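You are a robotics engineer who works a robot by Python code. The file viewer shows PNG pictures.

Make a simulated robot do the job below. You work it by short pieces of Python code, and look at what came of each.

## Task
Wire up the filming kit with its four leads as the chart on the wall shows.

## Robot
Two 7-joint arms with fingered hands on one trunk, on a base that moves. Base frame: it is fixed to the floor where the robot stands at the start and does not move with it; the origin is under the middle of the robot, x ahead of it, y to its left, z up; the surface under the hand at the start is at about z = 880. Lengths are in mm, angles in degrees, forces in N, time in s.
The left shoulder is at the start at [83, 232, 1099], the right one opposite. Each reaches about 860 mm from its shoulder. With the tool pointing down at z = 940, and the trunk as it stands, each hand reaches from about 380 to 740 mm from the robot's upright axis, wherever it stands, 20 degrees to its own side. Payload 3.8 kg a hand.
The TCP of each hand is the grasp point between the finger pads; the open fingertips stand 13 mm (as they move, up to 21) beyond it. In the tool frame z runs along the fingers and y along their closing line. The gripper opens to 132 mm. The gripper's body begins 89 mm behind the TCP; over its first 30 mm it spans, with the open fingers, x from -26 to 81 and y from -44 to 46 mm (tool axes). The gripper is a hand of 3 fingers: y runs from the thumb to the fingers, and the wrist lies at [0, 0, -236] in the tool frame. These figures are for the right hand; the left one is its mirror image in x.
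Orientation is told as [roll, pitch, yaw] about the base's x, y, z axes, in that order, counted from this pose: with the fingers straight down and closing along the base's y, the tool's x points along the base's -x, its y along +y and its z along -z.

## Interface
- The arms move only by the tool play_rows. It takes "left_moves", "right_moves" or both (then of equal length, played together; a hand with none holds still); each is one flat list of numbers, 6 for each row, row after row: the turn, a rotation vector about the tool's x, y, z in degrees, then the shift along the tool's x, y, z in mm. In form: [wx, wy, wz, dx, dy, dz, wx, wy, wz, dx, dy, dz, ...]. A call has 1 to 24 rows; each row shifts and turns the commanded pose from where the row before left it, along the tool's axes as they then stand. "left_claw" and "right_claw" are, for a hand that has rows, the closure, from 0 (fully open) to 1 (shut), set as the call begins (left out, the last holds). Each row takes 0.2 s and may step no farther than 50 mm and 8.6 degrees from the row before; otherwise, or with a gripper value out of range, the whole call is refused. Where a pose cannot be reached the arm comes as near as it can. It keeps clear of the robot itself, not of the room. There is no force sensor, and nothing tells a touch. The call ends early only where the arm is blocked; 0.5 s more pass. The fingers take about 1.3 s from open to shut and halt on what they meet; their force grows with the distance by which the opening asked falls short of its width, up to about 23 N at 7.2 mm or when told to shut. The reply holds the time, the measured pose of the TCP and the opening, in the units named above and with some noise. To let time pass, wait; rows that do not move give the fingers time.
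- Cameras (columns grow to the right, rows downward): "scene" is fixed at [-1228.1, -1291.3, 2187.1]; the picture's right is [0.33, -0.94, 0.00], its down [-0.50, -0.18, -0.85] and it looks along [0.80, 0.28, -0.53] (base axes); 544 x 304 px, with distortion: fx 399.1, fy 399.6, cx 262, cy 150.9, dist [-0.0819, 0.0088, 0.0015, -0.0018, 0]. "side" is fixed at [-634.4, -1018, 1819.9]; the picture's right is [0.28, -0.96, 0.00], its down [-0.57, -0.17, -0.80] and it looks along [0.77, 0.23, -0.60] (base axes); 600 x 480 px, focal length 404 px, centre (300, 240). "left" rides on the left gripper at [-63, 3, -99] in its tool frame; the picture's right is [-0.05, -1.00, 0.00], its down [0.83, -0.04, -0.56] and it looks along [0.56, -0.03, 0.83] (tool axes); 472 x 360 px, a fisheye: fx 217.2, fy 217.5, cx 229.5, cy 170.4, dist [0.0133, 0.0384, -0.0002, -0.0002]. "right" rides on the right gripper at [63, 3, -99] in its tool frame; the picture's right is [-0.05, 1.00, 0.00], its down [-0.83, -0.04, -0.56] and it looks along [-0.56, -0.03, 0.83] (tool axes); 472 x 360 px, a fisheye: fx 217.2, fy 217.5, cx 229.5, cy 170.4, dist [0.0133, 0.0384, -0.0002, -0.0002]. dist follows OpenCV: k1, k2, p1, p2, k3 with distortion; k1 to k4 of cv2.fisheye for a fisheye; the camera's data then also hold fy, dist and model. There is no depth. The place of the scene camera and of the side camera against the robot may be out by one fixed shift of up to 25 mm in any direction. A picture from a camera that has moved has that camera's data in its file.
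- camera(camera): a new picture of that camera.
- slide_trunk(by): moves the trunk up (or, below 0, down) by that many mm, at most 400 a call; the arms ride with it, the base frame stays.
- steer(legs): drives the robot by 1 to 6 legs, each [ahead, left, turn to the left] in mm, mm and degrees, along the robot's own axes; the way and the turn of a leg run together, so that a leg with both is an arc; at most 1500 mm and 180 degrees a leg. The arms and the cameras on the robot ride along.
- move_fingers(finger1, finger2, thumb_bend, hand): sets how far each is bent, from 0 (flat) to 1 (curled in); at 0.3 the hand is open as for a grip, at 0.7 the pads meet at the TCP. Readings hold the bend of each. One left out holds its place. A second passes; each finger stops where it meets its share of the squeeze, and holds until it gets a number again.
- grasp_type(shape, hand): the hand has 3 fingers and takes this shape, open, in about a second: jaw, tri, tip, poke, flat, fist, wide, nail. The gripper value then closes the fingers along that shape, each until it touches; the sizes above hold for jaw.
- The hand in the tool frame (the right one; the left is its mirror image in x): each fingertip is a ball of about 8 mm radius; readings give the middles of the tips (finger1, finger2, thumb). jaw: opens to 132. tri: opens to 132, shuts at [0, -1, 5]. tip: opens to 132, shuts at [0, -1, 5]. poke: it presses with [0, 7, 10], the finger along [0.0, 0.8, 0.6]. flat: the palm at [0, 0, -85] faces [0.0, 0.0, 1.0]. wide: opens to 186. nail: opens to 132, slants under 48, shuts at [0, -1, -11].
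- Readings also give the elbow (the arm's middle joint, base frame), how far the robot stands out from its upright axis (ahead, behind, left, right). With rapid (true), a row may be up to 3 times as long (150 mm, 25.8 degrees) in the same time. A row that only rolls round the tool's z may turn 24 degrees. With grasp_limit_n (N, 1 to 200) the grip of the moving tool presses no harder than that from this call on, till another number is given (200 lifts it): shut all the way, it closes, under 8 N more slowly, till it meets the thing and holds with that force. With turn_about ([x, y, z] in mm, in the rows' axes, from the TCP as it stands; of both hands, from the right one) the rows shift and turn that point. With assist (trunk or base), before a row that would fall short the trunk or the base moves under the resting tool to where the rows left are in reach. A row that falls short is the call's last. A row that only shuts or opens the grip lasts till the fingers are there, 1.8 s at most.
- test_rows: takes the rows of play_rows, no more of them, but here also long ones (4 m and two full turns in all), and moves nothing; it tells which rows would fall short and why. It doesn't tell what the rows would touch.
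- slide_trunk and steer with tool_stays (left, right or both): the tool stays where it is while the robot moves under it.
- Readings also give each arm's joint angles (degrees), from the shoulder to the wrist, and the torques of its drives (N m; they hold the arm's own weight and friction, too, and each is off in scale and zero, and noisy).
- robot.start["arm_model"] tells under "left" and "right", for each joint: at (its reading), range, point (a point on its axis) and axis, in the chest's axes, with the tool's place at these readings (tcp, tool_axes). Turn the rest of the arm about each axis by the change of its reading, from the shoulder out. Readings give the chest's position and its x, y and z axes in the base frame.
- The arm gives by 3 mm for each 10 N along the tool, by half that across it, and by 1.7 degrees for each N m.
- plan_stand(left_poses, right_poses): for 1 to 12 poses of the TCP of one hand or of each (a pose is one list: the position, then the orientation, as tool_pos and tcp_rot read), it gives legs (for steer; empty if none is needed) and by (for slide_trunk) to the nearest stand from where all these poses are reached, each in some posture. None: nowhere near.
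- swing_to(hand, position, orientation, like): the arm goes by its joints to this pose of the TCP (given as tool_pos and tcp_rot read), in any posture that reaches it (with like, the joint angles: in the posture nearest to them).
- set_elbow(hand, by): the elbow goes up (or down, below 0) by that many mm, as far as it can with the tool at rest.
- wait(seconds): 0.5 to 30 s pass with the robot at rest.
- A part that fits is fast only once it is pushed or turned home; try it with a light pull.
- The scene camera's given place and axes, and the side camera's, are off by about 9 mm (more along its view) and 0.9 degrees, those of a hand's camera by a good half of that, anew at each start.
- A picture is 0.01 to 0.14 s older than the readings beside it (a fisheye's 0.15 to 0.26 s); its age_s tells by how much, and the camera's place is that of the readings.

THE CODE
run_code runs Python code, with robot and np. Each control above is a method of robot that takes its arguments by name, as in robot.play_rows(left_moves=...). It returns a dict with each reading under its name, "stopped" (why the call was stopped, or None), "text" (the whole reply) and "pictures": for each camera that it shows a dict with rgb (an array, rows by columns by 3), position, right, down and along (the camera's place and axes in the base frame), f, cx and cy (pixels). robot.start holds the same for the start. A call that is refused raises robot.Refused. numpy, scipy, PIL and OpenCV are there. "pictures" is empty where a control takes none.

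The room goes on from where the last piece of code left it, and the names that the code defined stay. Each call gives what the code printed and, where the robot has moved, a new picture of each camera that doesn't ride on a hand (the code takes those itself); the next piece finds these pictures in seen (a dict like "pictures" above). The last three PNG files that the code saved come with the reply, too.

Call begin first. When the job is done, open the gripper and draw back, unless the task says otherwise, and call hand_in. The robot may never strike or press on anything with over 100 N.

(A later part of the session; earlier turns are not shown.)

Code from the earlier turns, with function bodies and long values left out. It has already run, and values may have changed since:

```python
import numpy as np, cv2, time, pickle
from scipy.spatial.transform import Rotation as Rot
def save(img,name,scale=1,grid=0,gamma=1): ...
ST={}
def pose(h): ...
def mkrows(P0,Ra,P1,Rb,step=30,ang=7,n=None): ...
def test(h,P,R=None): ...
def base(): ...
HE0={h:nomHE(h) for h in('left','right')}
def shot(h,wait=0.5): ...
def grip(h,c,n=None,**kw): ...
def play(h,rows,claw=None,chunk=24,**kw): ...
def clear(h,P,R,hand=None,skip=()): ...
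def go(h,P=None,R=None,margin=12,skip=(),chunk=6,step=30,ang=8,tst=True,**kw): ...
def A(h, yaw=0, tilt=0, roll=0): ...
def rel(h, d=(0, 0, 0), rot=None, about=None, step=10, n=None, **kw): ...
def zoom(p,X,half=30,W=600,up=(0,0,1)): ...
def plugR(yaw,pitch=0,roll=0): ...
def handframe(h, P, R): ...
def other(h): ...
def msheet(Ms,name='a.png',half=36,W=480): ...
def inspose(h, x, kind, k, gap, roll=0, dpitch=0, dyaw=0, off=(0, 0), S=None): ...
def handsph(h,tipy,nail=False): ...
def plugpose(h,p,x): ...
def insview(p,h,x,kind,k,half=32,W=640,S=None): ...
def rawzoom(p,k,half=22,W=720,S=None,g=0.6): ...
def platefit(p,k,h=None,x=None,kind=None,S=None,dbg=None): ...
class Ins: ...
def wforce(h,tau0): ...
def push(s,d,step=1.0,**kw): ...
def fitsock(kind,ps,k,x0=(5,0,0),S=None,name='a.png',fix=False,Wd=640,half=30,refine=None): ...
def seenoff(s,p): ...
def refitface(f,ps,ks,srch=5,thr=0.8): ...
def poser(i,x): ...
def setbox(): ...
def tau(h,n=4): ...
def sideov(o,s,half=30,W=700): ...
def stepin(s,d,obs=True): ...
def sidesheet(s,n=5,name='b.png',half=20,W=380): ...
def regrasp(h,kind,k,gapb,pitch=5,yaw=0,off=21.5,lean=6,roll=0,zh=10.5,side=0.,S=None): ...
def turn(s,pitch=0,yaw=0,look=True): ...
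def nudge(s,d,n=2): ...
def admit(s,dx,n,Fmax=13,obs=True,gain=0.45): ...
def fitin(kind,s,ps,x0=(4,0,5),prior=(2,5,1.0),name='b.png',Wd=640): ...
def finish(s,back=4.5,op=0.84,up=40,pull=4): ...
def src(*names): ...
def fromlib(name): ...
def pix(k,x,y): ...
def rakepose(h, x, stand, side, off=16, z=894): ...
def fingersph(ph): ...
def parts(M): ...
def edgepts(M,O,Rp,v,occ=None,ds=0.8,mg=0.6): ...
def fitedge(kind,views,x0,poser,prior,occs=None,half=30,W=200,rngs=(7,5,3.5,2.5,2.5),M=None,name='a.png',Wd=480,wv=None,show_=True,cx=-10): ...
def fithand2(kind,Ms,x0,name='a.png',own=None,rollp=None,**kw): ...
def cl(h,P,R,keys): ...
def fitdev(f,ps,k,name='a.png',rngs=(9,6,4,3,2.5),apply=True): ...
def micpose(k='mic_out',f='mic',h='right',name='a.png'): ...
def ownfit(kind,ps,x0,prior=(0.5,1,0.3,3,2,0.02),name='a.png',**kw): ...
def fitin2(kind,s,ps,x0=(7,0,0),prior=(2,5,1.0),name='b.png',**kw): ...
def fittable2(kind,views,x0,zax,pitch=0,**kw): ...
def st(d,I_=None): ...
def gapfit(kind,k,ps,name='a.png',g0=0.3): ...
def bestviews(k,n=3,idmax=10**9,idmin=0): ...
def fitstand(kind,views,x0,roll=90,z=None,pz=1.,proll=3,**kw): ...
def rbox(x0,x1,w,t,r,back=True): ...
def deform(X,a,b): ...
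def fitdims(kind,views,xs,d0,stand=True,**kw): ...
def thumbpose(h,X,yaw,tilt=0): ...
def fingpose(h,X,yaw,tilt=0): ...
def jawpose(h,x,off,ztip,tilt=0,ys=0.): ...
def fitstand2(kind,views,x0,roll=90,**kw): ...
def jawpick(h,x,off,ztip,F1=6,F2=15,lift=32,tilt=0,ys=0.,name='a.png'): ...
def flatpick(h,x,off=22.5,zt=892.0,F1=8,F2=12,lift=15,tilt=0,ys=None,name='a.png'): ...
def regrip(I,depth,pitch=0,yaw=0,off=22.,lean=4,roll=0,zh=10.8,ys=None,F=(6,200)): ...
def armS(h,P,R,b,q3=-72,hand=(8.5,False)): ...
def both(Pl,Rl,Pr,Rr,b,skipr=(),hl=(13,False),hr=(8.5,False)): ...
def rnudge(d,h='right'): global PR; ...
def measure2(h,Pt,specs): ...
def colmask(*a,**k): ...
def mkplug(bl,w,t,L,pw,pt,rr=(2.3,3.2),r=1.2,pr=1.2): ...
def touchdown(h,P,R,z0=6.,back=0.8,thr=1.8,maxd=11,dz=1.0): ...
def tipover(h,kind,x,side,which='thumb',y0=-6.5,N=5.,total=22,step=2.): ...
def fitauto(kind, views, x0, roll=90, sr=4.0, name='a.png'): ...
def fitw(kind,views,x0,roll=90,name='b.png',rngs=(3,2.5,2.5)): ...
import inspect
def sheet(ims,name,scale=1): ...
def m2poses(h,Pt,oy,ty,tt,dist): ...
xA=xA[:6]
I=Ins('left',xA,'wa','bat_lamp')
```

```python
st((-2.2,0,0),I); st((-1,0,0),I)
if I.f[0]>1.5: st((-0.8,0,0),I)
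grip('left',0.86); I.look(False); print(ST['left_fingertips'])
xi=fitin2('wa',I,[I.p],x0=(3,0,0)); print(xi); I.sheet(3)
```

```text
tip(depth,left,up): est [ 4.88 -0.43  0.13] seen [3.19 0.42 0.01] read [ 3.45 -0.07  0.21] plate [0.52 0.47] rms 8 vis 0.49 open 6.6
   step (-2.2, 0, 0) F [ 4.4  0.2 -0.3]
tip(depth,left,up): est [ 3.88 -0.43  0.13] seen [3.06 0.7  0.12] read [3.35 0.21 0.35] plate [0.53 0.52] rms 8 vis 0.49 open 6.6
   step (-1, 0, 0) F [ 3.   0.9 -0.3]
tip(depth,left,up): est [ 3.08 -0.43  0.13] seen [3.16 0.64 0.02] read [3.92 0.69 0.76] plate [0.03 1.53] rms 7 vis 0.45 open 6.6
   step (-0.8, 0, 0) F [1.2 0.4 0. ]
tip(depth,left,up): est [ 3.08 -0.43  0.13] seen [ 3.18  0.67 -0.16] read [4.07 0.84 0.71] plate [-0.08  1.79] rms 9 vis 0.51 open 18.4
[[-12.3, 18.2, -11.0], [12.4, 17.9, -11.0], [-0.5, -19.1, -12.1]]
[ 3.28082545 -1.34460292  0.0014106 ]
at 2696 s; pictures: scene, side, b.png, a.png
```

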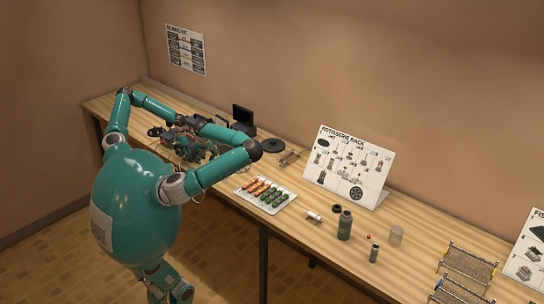

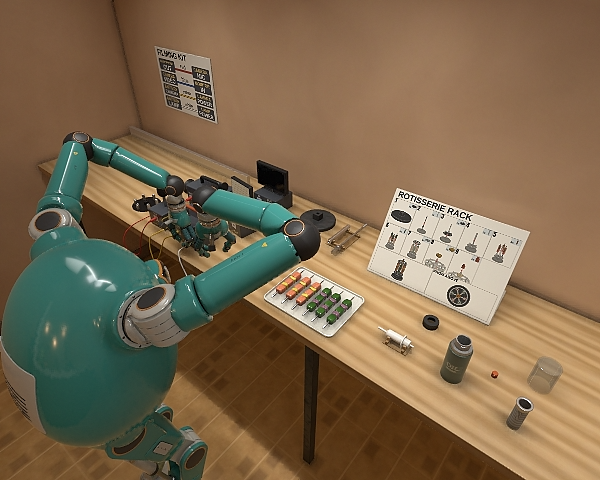

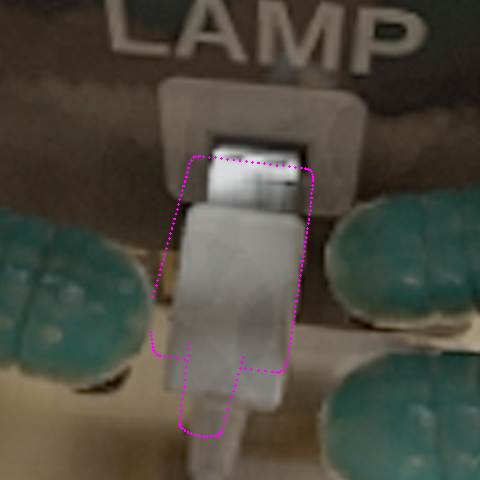

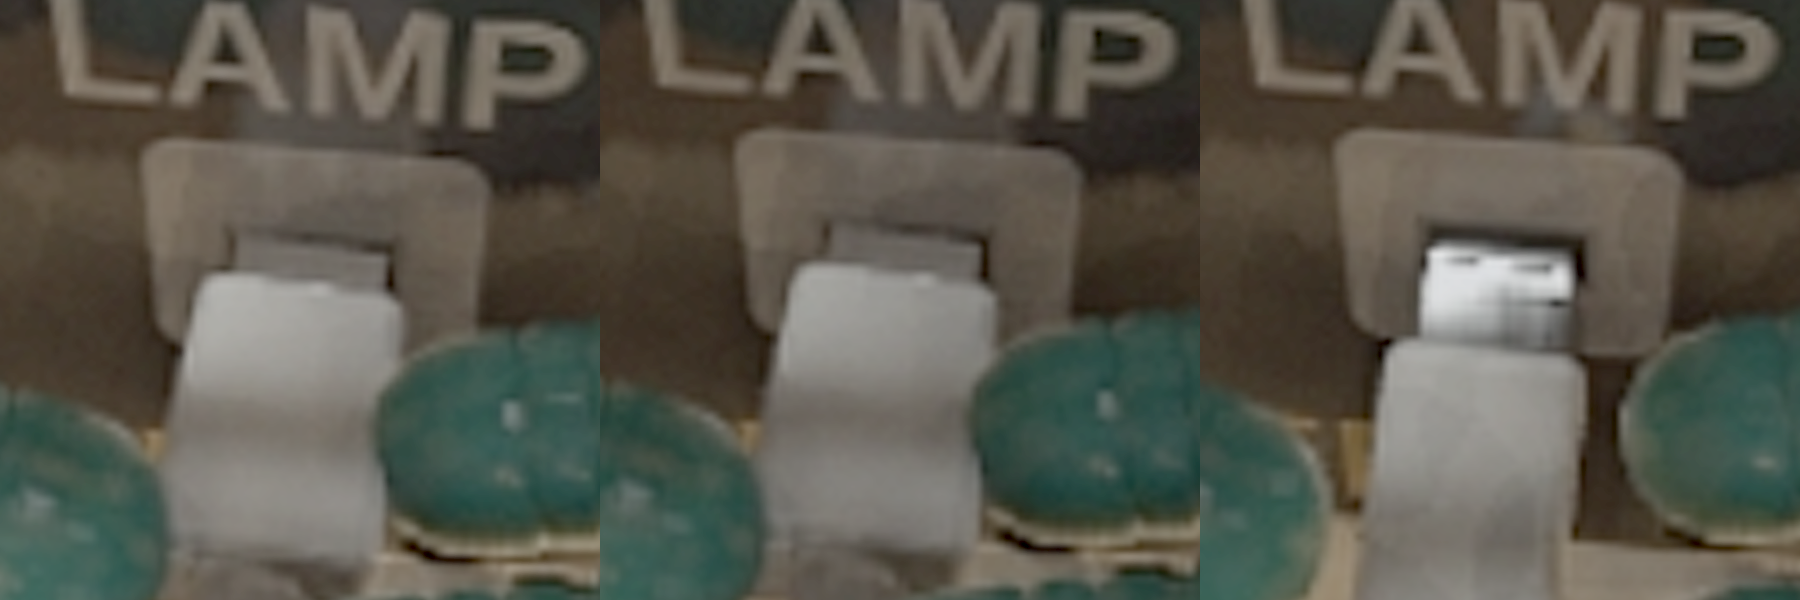

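```python
p1=shot('left',1.0)
S0=I.S[0]
Ro=A('right',88,32); C=np.array([455,-300,985.]); Po=C-Ro@HE0['right'][1]
print(Po.round(),both(*pose('left'),Po,Ro,base(),hr=(25,False)),clear('right',Po,Ro))
print(go('right',Po,Ro,step=15,ang=6))
p2=shot('right'); p3=shot('left',0)
save(np.hstack([zoom(p,S0+[-15,0,-5],40,500)['rgb'] for p in (p1,p2,p3)]),'a.png',gamma=0.7)
sheet([p3['rgb'],p2['rgb']],'b.png',1.6)
```

```text
[ 462. -194.  934.] {'ql': [83, 75, -72, 114, 93, -83, -30], 'el': np.float64(0.0), 'qr': [92, 28, -72, 95, 85, -58, -94], 'er': np.float64(0.0), 'd': 27, 'al': (98, 'bath'), 'ar': (177, 'skew')} (36.3, 'table', [12, 26, 4])
(36.3, 'table', [12, 26, 4])
at 2704 s; pictures: scene, side, a.png, b.png
```

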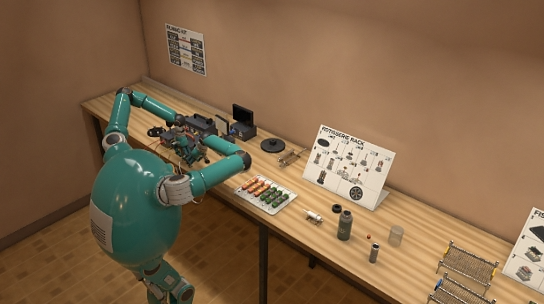

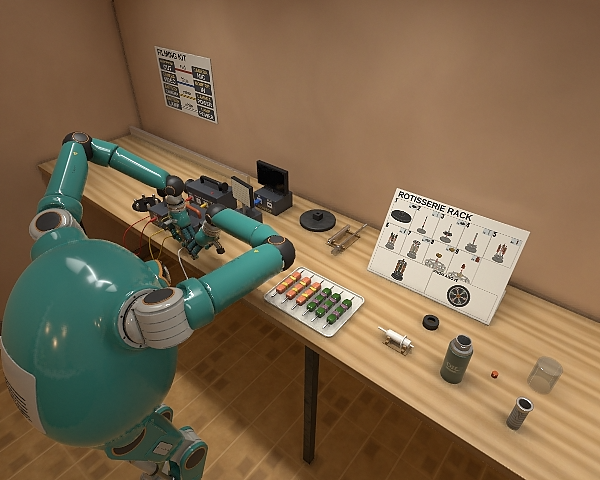

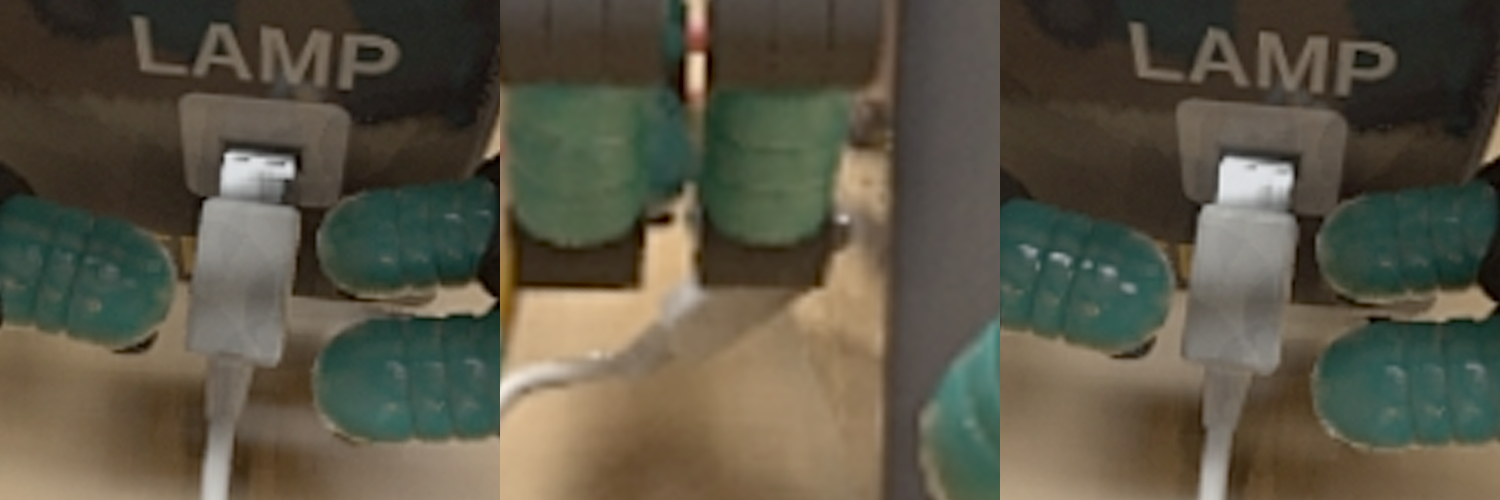

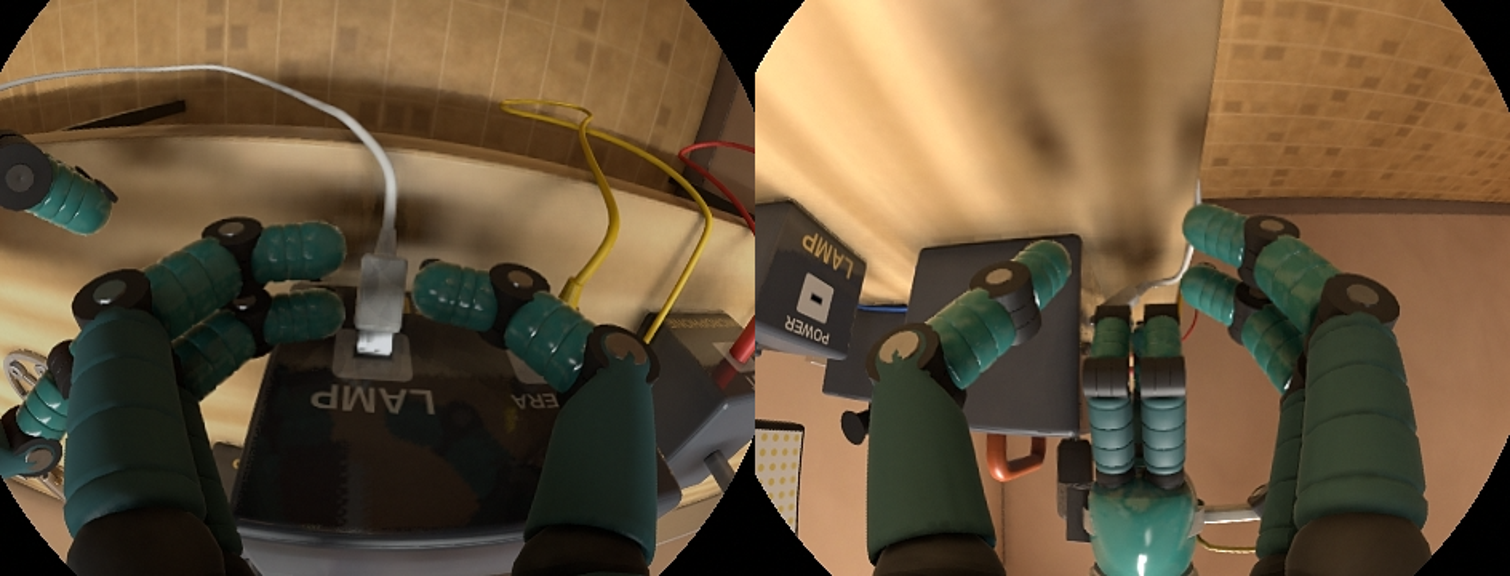

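```python
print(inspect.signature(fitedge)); print(plugR(0,30,0)@[1,0,0])
def fithang(views,x0,name='a.png'):
    return fitedge('wa',views,x0,lambda i,x:(x[:3],plugR(*x[3:6])),[3,3,3,6,10,5],[fingersph(q) for q in views],name=name)
o0=S0+[1,0,-0.5]-plugR(0,35,0)@[9,0,0]
xh=fithang([p3,p2],np.r_[o0,0,35,0]); print(xh.round(2),'tip',(xh[:3]+plugR(*xh[3:6])@[9,0,0]-S0).round(2))
```

```text
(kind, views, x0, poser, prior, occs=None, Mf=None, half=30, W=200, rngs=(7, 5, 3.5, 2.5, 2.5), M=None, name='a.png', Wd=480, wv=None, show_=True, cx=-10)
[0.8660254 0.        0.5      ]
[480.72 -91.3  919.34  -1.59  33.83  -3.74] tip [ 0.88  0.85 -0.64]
at 2704 s; pictures: a.png
```

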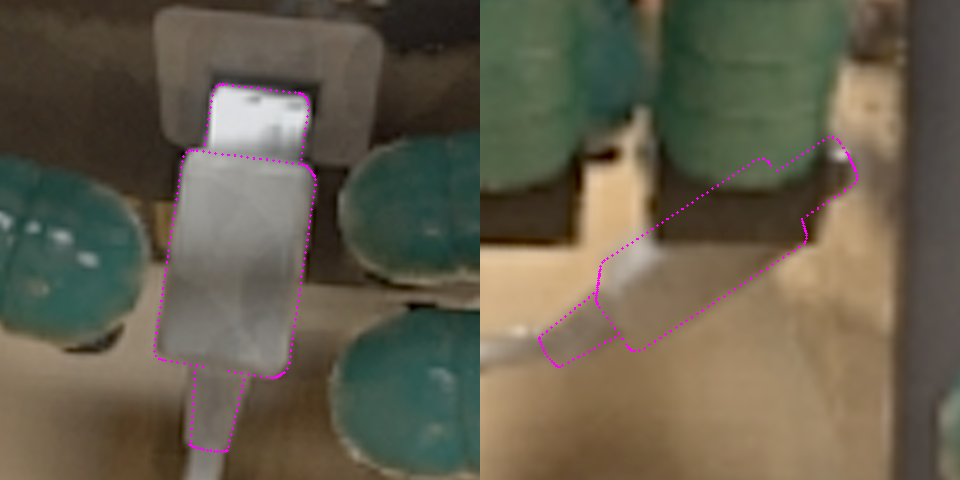

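```python
def grasp_for(h,xw,xin):
    H=plugR(*xw[3:6])@plugR(*xin[3:6]).T
    return xw[:3]-H@xin[:3],H@A(h)
xin=np.array([22.3,1.5,10.3,0,-2,0.])
xw=xh.copy(); xw[5]=-1.5
Pt,Rt=grasp_for('left',xw,xin); print(Pt.round(1),clear('left',Pt,Rt,hand=(27.,True)),both(Pt,Rt,*pose('right'),base(),hl=(27,True),hr=(36,False)))
print(test('left',Pt,Rt)[:100])
rel('right',[0,-15,0])
grip('left',0.80); q=shot('left'); print(ST['left_fingertips'])
P0,R0_=q['toolf']
Pm=Pt-Rt[:,2]*3
play('left',mkrows(P0,R0_,Pm,Rt,3,3)); q=shot('left',0.8); q2=shot('right',0)
print(q['toolf'][0].round(1),Pm.round(1))
xh2=fithang([q,q2],xh); print(xh2.round(2),'tip',(xh2[:3]+plugR(*xh2[3:6])@[9,0,0]-S0).round(2))
```

```text
[468.6 -92.8 898. ] (-8.9, 'yplug3', [0, -58, -41]) {'ql': [67, 86, -72, 140, 39, -65, -6], 'el': np.float64(0.0), 'qr': [93, 28, -72, 96, 84, -58, -92], 'er': np.float64(0.0), 'd': 12, 'al': (136, 'bat'), 'ar': (178, 'skew')}
every row is in reach
left fingertips at the last pose, as now bent (base frame): [[372.0, -278.0, 8
[[-12.0, 20.2, -10.4], [12.9, 21.0, -11.2], [-0.3, -22.6, -12.2]]
[466.4 -94.1 900.4] [466.8 -92.6 900.4]
[479.72 -91.68 919.62  -2.14  34.34   2.89] tip [-0.16  0.39 -0.3 ]
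at 2710 s; pictures: scene, side, a.png
```

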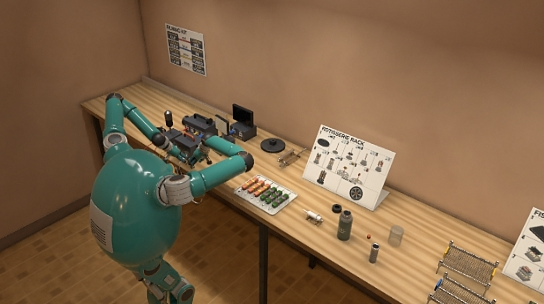

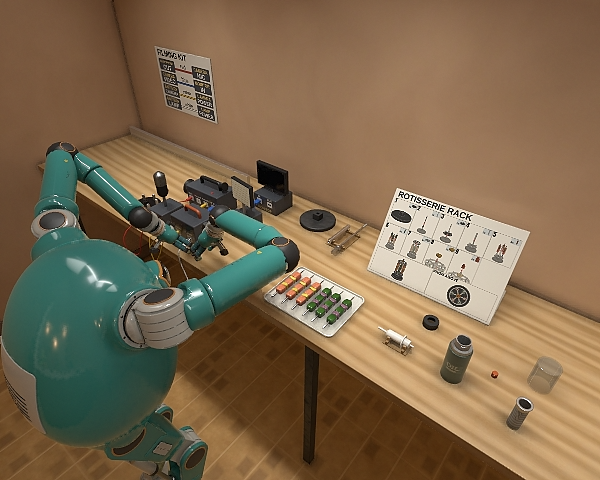

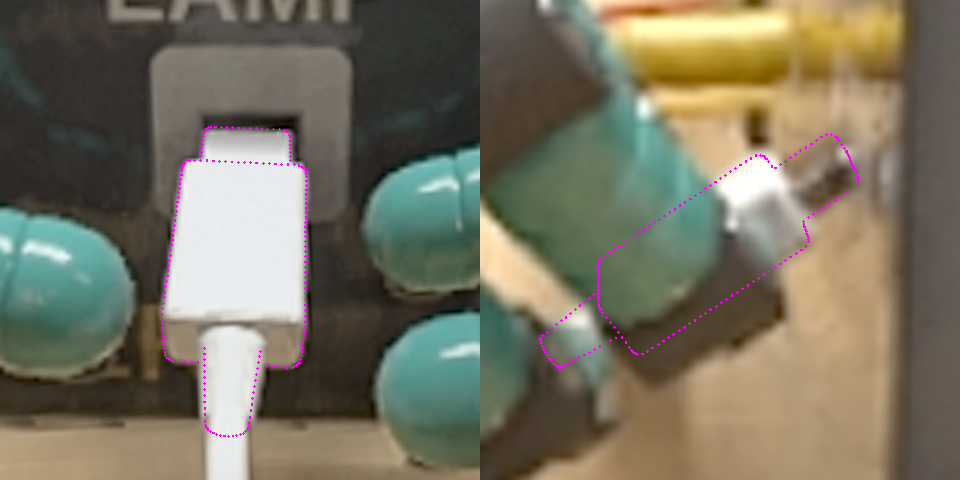

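```python
sheet([q['rgb'],q2['rgb']],'b.png',1.6)
Y=np.array([455,-26,925.])
save(np.hstack([zoom(q,Y,45,600)['rgb'],zoom(q2,Y,45,600)['rgb']]),'a.png',gamma=0.7)
print(ST['left_joint angles'],wforce('left',I.tau0))
```

```text
[109.0, 84.2, -120.5, 140.8, 32.4, -54.1, 11.7] [-3.63722704  0.00304248  5.85529269]
at 2710 s; pictures: b.png, a.png
```

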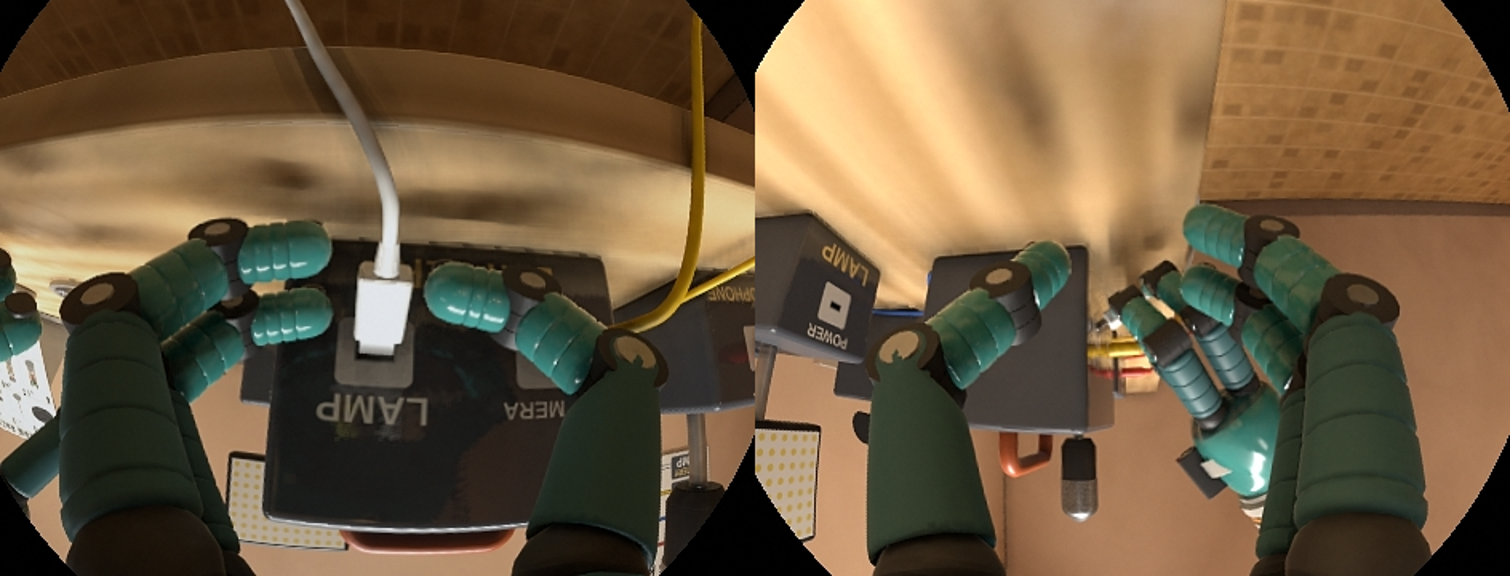

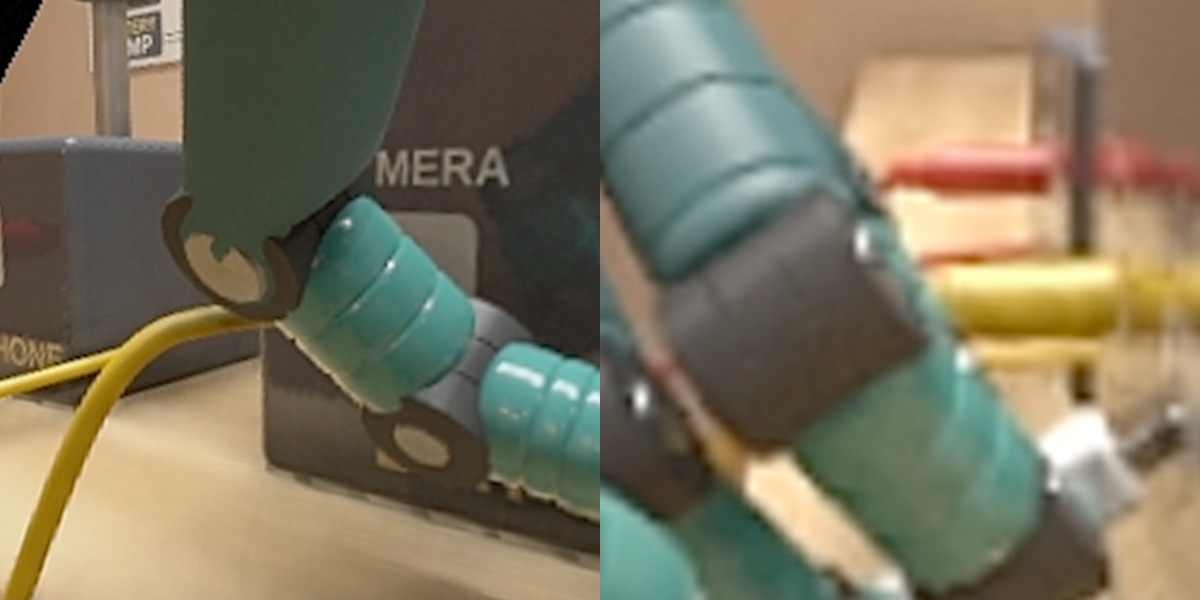

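```python
def inhand(h,toolf,xw):
    P,H=handframe(h,*toolf); Rr=H.T@plugR(*xw[3:6]); o=H.T@(xw[:3]-P)
    from scipy.optimize import least_squares
    a=least_squares(lambda a:(plugR(*a)-Rr).ravel(),[0,0,0.]).x
    return np.r_[o,a]
grip('left',0.85); q=shot('left',0.8); q2=shot('right',0); print(ST['left_fingertips'])
xh3=fithang([q,q2],xh2); print(xh3.round(2),'tip',(xh3[:3]+plugR(*xh3[3:6])@[9,0,0]-S0).round(2))
print('in hand',inhand('left',q['toolf'],xh3).round(2))
print(clear('left',*q['toolf'],hand=(20.,True)))
```

```text
[[-12.7, 18.2, -9.4], [11.6, 18.3, -11.0], [0.7, -19.1, -11.9]]
[479.05 -92.28 919.52   0.89  34.18  -0.02] tip [-0.81  0.19 -0.43]
in hand [21.38  1.84  8.28  1.81 -1.25  2.88]
(-4.2, 'yplug3', [0, -57, -45])
at 2712 s; pictures: scene, side, a.png
```

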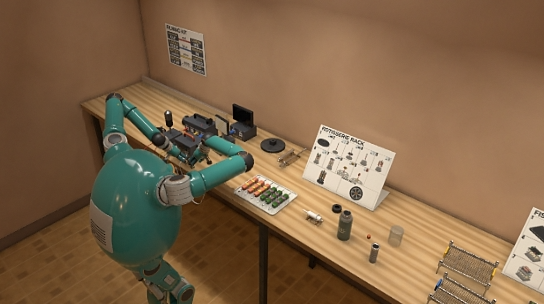

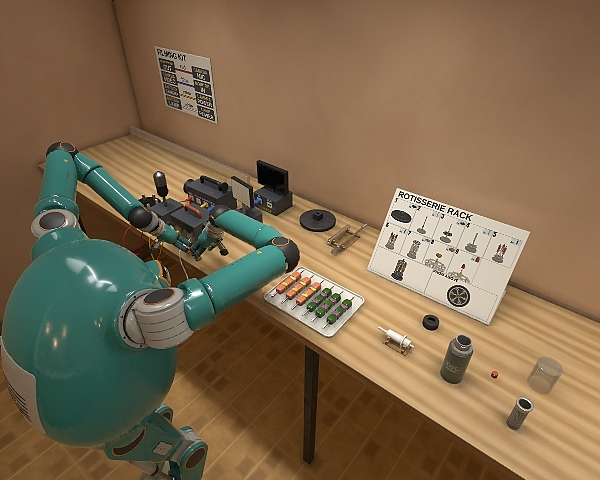

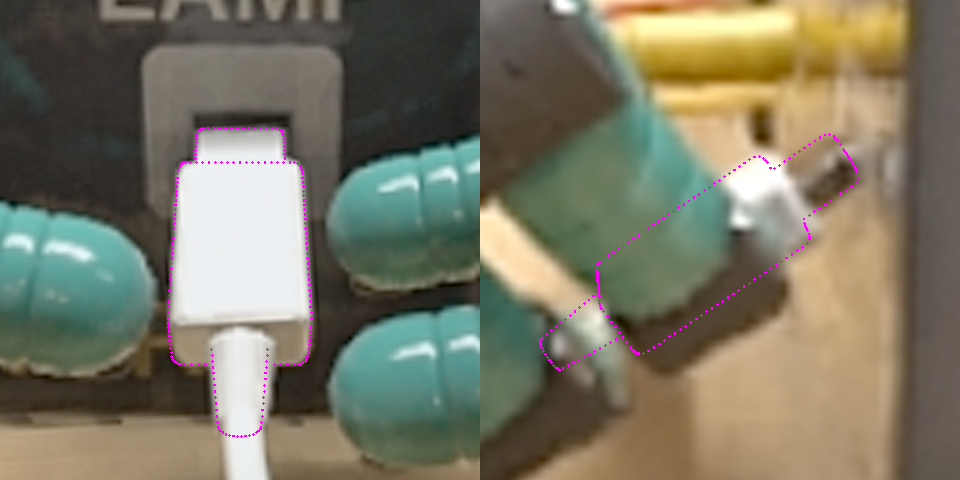

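```python
P0,R0_=q['toolf']; _,H=handframe('left',P0,R0_)
play('left',mkrows(P0,R0_,P0+H@[-0.8,0.3,-2.8],R0_,1.5,1)); q=shot('left',0.6); q2=shot('right',0)
xh4=fithang([q,q2],xh3); print('in hand',inhand('left',q['toolf'],xh4).round(2))
tA=tau('left')
grip('left',1.0,grasp_limit_n=6); q=shot('left',0.8); q2=shot('right',0); print(ST['left_opening'],ST['left_fingertips'],wforce('left',tA).round(1))
xh5=fithang([q,q2],xh4,'b.png'); print('in hand',inhand('left',q['toolf'],xh5).round(2))
```

```text
in hand [21.93  1.43 11.45  2.32 -0.92  1.25]
8.8 [[-11.9, 9.4, -11.0], [12.4, 14.2, -11.0], [0.0, -15.1, -12.3]] [-0.1  0.3  0.4]
in hand [21.66  1.55 11.33 -0.13 -1.19  3.34]
at 2717 s; pictures: scene, side, a.png, b.png
```

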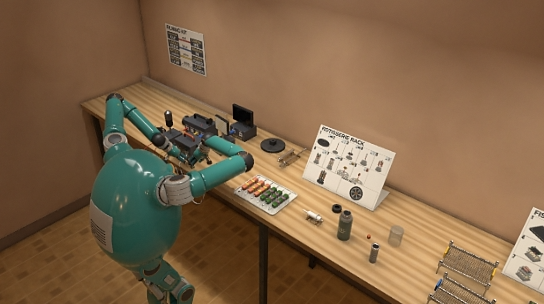

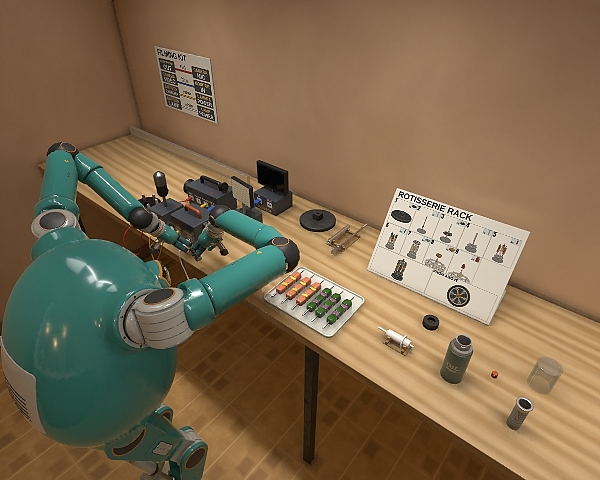

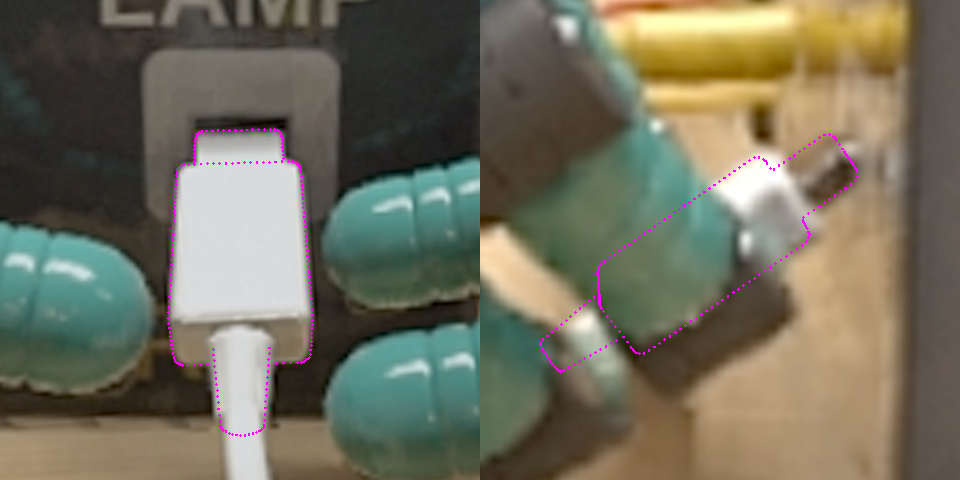

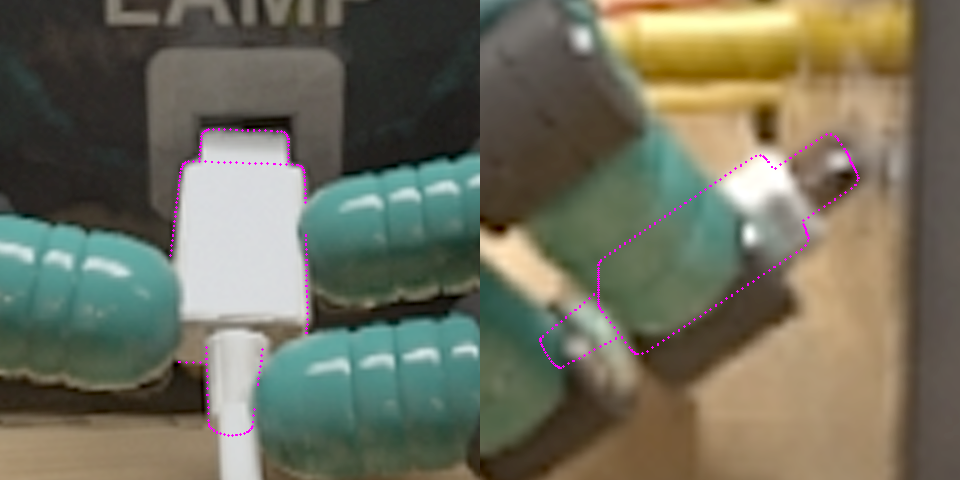

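```python
xA=np.array([22.2,1.55,11.1,-0.1,-1.2,2.0])
rel('left',[-14,-2,0],step=2.5)
grip('left',1.0,grasp_limit_n=10)
P,R=inspose('left',xA,'wa','bat_lamp',22)
P0,R0_=pose('left')
print([clear('left',P0+(P-P0)*f,R0_@Rot.from_rotvec(f*Rot.from_matrix(R0_.T@R).as_rotvec()).as_matrix(),hand=(16.,True))[:2] for f in (0,.25,.5,.75,1)])
play('left',mkrows(P0,R0_,P,R,4,4)); q=shot('left',0.6)
grip('left',1.0,grasp_limit_n=200); q=shot('left',0.8); q2=shot('right',0); print(ST['left_opening'],ST['left_fingertips'])
P,H=handframe('left',*q['toolf'])
xh6=fithang([q,q2],np.r_[P+H@xA[:3],0,0,0],'b.png'); print('in hand',inhand('left',q['toolf'],xh6).round(2))
print(ST['left_joint angles'])
```

```text
[(3.5, 'yplug3'), (4.8, 'yplug3'), (7.1, 'yplug3'), (9.4, 'yplug3'), (11.9, 'yplug3')]
7.2 [[-11.6, 7.9, -9.6], [12.0, 12.2, -11.0], [0.3, -13.8, -13.2]]
in hand [22.52  1.29 11.43  0.04  2.13  8.93]
[121.1, 78.2, -121.5, 122.8, 98.3, -55.3, -30.5]
at 2724 s; pictures: scene, side, b.png
```

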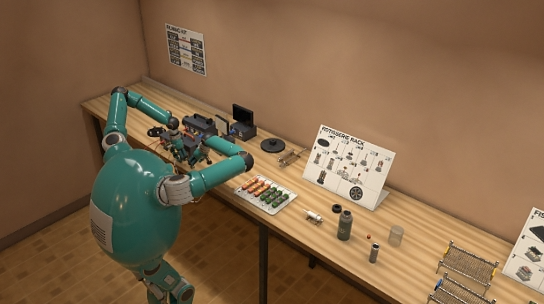

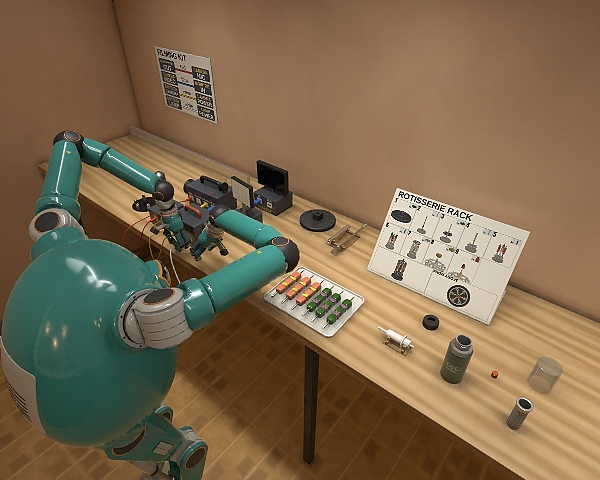

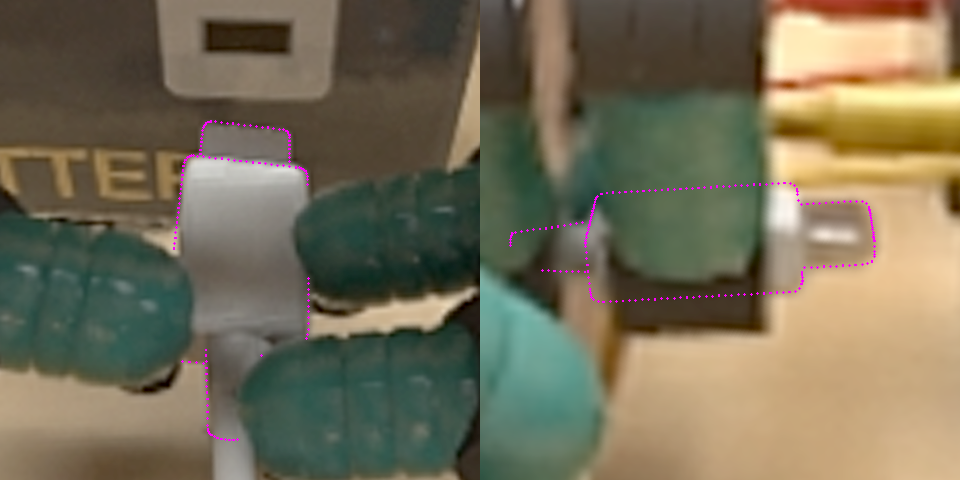

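```python
xA=inhand('left',q['toolf'],xh6)
go('right',[440,-330,1010],A('right',70,25,0),step=15,ang=6)
P,R=pose('left'); go('left',P+[-20,-10,50],R,step=10,margin=8)
go('right',[420,-380,1040],A('right',70,30,0),step=15,ang=6)
go('left',[410,-190,1060],A('left',-15,4,0),step=15,ang=6)
MA=measure2('left',[420,-210,1070],((70,25,8,190),(85,55,12,190),(88,80,10,190)))
msheet([MA],'b.png',W=400)
xA=fithand2('wa',MA,xA,own=[MA[-1][1]]); print(xA.round(2))
xA=fithand2('wa',MA,xA[:6],own=[MA[-1][1]])[:6]; print(xA.round(2))
```

```text
42.5 7.2 36.5
42.6 7.2 36.5
53.7 7.2 36.5
left [23.17  1.26 10.85  0.12  3.27  4.27] view offs [ 0.12 -0.1  -0.15 -0.12  0.9  -0.18] tip [32.15  1.27 11.37]
[23.17  1.26 10.85  0.12  3.27  4.27  0.12 -0.1  -0.15 -0.12  0.9  -0.18]
left [23.24  1.22 10.82  1.13  3.5   3.92] view offs [ 0.26 -0.08 -0.18 -0.06  0.82 -0.17] tip [32.23  1.4  11.37]
[23.24  1.22 10.82  1.13  3.5   3.92]
at 2740 s; pictures: scene, side, b.png, a.png
```

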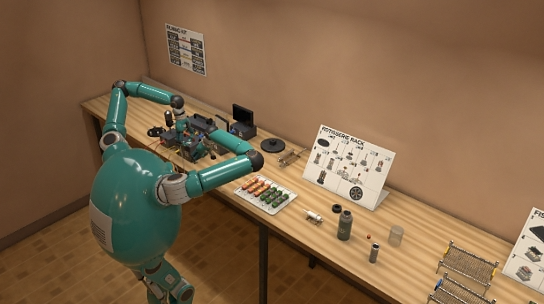

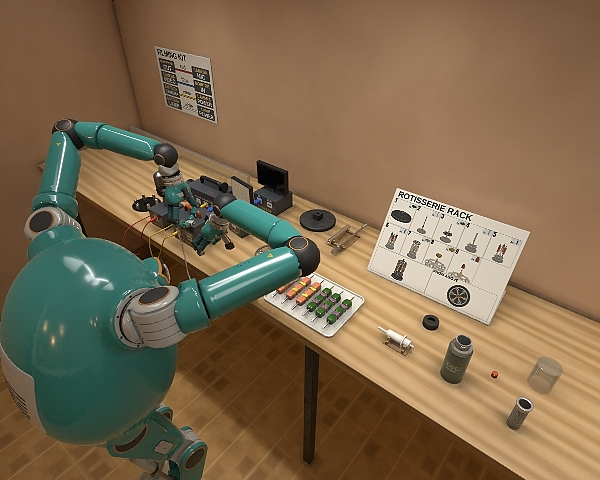

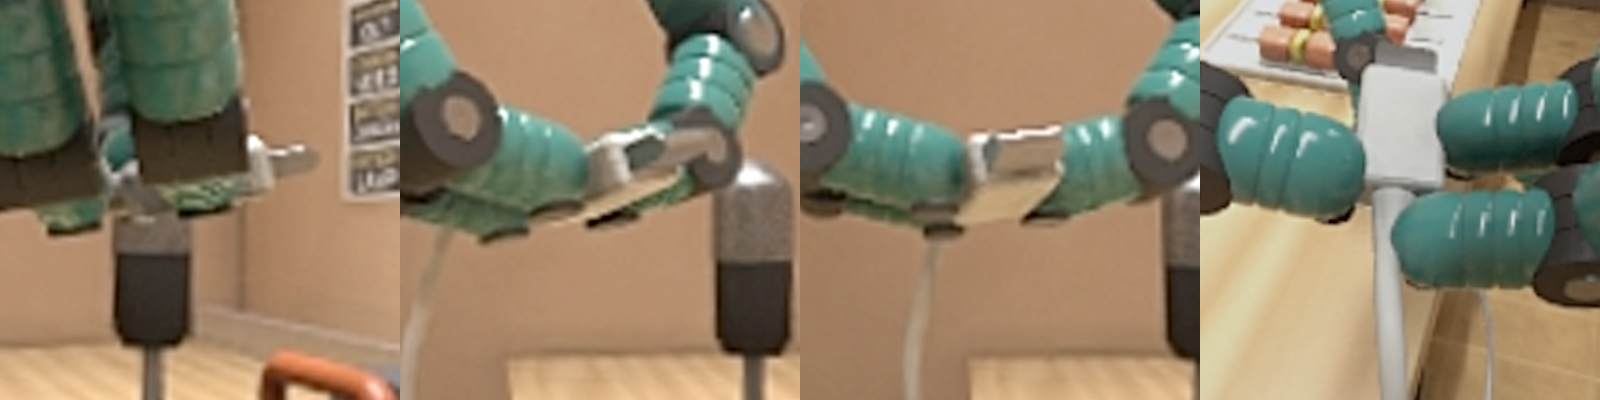

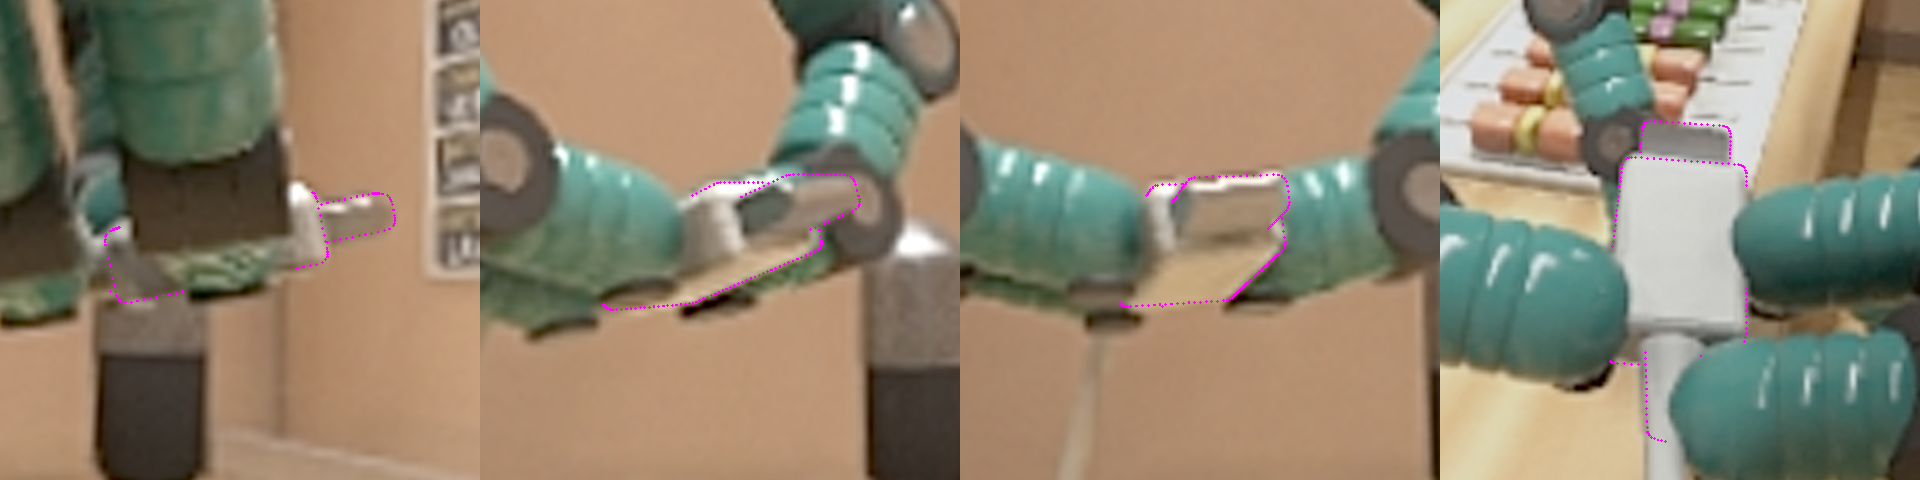

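```python
xA=np.array([23.2,1.27,10.85,0.6,3.3,4.4])
for dp in (0,2,3,4):
    P,R=inspose('left',xA,'wa','bat_lamp',-9,dpitch=dp); print(dp,P.round(1),clear('left',P,R,hand=(14.,True)),(R@A('left').T)[:,2].round(3))
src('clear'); 
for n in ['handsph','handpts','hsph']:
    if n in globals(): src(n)
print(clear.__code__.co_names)
```

```text
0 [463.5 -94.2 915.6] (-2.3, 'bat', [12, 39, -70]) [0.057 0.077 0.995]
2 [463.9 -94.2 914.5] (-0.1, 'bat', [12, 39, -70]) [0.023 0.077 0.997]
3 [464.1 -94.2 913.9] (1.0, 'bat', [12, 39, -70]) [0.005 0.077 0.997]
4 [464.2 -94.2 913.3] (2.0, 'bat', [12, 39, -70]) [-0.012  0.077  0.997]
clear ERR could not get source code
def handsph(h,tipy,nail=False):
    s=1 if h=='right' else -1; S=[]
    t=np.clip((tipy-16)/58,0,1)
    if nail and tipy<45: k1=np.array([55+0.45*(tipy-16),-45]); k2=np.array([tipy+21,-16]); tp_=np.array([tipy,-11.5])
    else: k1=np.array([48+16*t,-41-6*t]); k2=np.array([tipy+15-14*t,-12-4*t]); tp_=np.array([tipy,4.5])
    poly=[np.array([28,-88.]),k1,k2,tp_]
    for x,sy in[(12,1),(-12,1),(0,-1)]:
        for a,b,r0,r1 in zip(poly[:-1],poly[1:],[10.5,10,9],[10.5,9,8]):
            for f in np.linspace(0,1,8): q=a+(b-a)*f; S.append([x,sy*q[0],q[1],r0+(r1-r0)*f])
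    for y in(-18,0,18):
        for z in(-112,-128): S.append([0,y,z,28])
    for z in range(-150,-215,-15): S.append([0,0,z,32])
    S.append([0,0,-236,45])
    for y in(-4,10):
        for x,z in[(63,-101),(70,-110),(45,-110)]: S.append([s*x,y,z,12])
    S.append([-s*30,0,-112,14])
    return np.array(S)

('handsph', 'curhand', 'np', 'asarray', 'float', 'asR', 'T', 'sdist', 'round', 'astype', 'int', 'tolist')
at 2740 s; pictures: none, as the robot has not moved
```

```python
for dp,ro,dy in ((2,-2,0),(2,-2,1.5),(2,-2,-1.5),(2,-3,0)):
    P,R=inspose('left',xA,'wa','bat_lamp',-9,dpitch=dp,roll=ro,dyaw=dy); print(dp,ro,dy,P.round(1),clear('left',P,R,hand=(14.,True)))
go('right',[420,-380,1040],A('right',70,30,0),step=15,ang=6)
go('left',[405,-150,1030],A('left',-10,2,0),step=15,ang=6)
P,R=inspose('left',xA,'wa','bat_lamp',45,dpitch=2,roll=-2)
print(go('left',P+[0,-5,25],R,step=12,ang=5))
P,R=inspose('left',xA,'wa','bat_lamp',28,dpitch=2,roll=-2)
print(go('left',P,R,step=8,ang=5,margin=8))
Ro=A('right',88,32); C=np.array([470,-320,985.]); Po=C-Ro@HE0['right'][1]
print(go('right',Po,Ro,step=15,ang=6))
I=Ins('left',xA,'wa','bat_lamp',-2,2,0); I.look(); I.to(18); I.to(10); I.to(5)
xA2=ownfit('wa',[I.p],xA,name='b.png')
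I.to(2); I.to(2); I.tau0=tau('left'); I.sheet(3)
```

```text
2 -2 0 [463.9 -93.8 914.4] (-0.1, 'bat', [12, 35, -76])
2 -2 1.5 [463.9 -94.7 914.4] (-1.0, 'bat', [12, 35, -76])
2 -2 -1.5 [463.8 -93.  914.4] (0.8, 'bat', [12, 35, -76])
2 -3 0 [463.9 -93.7 914.4] (-0.2, 'bat', [12, 35, -76])
(42.9, 'yplug3', [0, -35, -20])
(16.7, 'yplug3', [0, -44, -33])
(36.3, 'table', [12, 26, 4])
tip(depth,left,up): est [-28.14   0.5   -2.1 ] seen [-28.14   0.5   -2.1 ] read [-27.8    0.03  -1.63] plate [0.48 0.71] rms 7 vis 1.00 open 7.1
tip(depth,left,up): est [-18.37  -0.25  -0.71] seen [-18.32  -0.26  -0.89] read [-18.15  -0.7   -0.68] plate [0.45 0.34] rms 7 vis 0.95 open 7.1
tip(depth,left,up): est [-9.66 -0.67  0.51] seen [-9.72 -0.84  0.72] read [-9.16 -0.88  1.37] plate [0.04 1.14] rms 6 vis 0.76 open 6.8
tip(depth,left,up): est [-4.58  0.01  0.72] seen [-4.83 -0.09  1.14] read [-4.14 -0.06  1.89] plate [-0.02  1.39] rms 6 vis 0.64 open 6.7
own [24.11  1.51 11.28  0.59  5.11  4.4 ] tip [33.07  1.6  12.08] was [32.18  1.36 11.37]
tip(depth,left,up): est [-1.99  0.73 -0.14] seen [-1.76  0.93 -0.42] read [-1.21  1.27  0.17] plate [-0.33  1.1 ] rms 6 vis 0.60 open 6.7
tip(depth,left,up): est [-2.11 -0.68 -0.13] seen [-2.24 -0.61 -0.1 ] read [-1.79 -0.62  0.38] plate [0.02 0.9 ] rms 6 vis 0.63 open 6.7
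at 2766 s; pictures: scene, side, b.png, a.png
```

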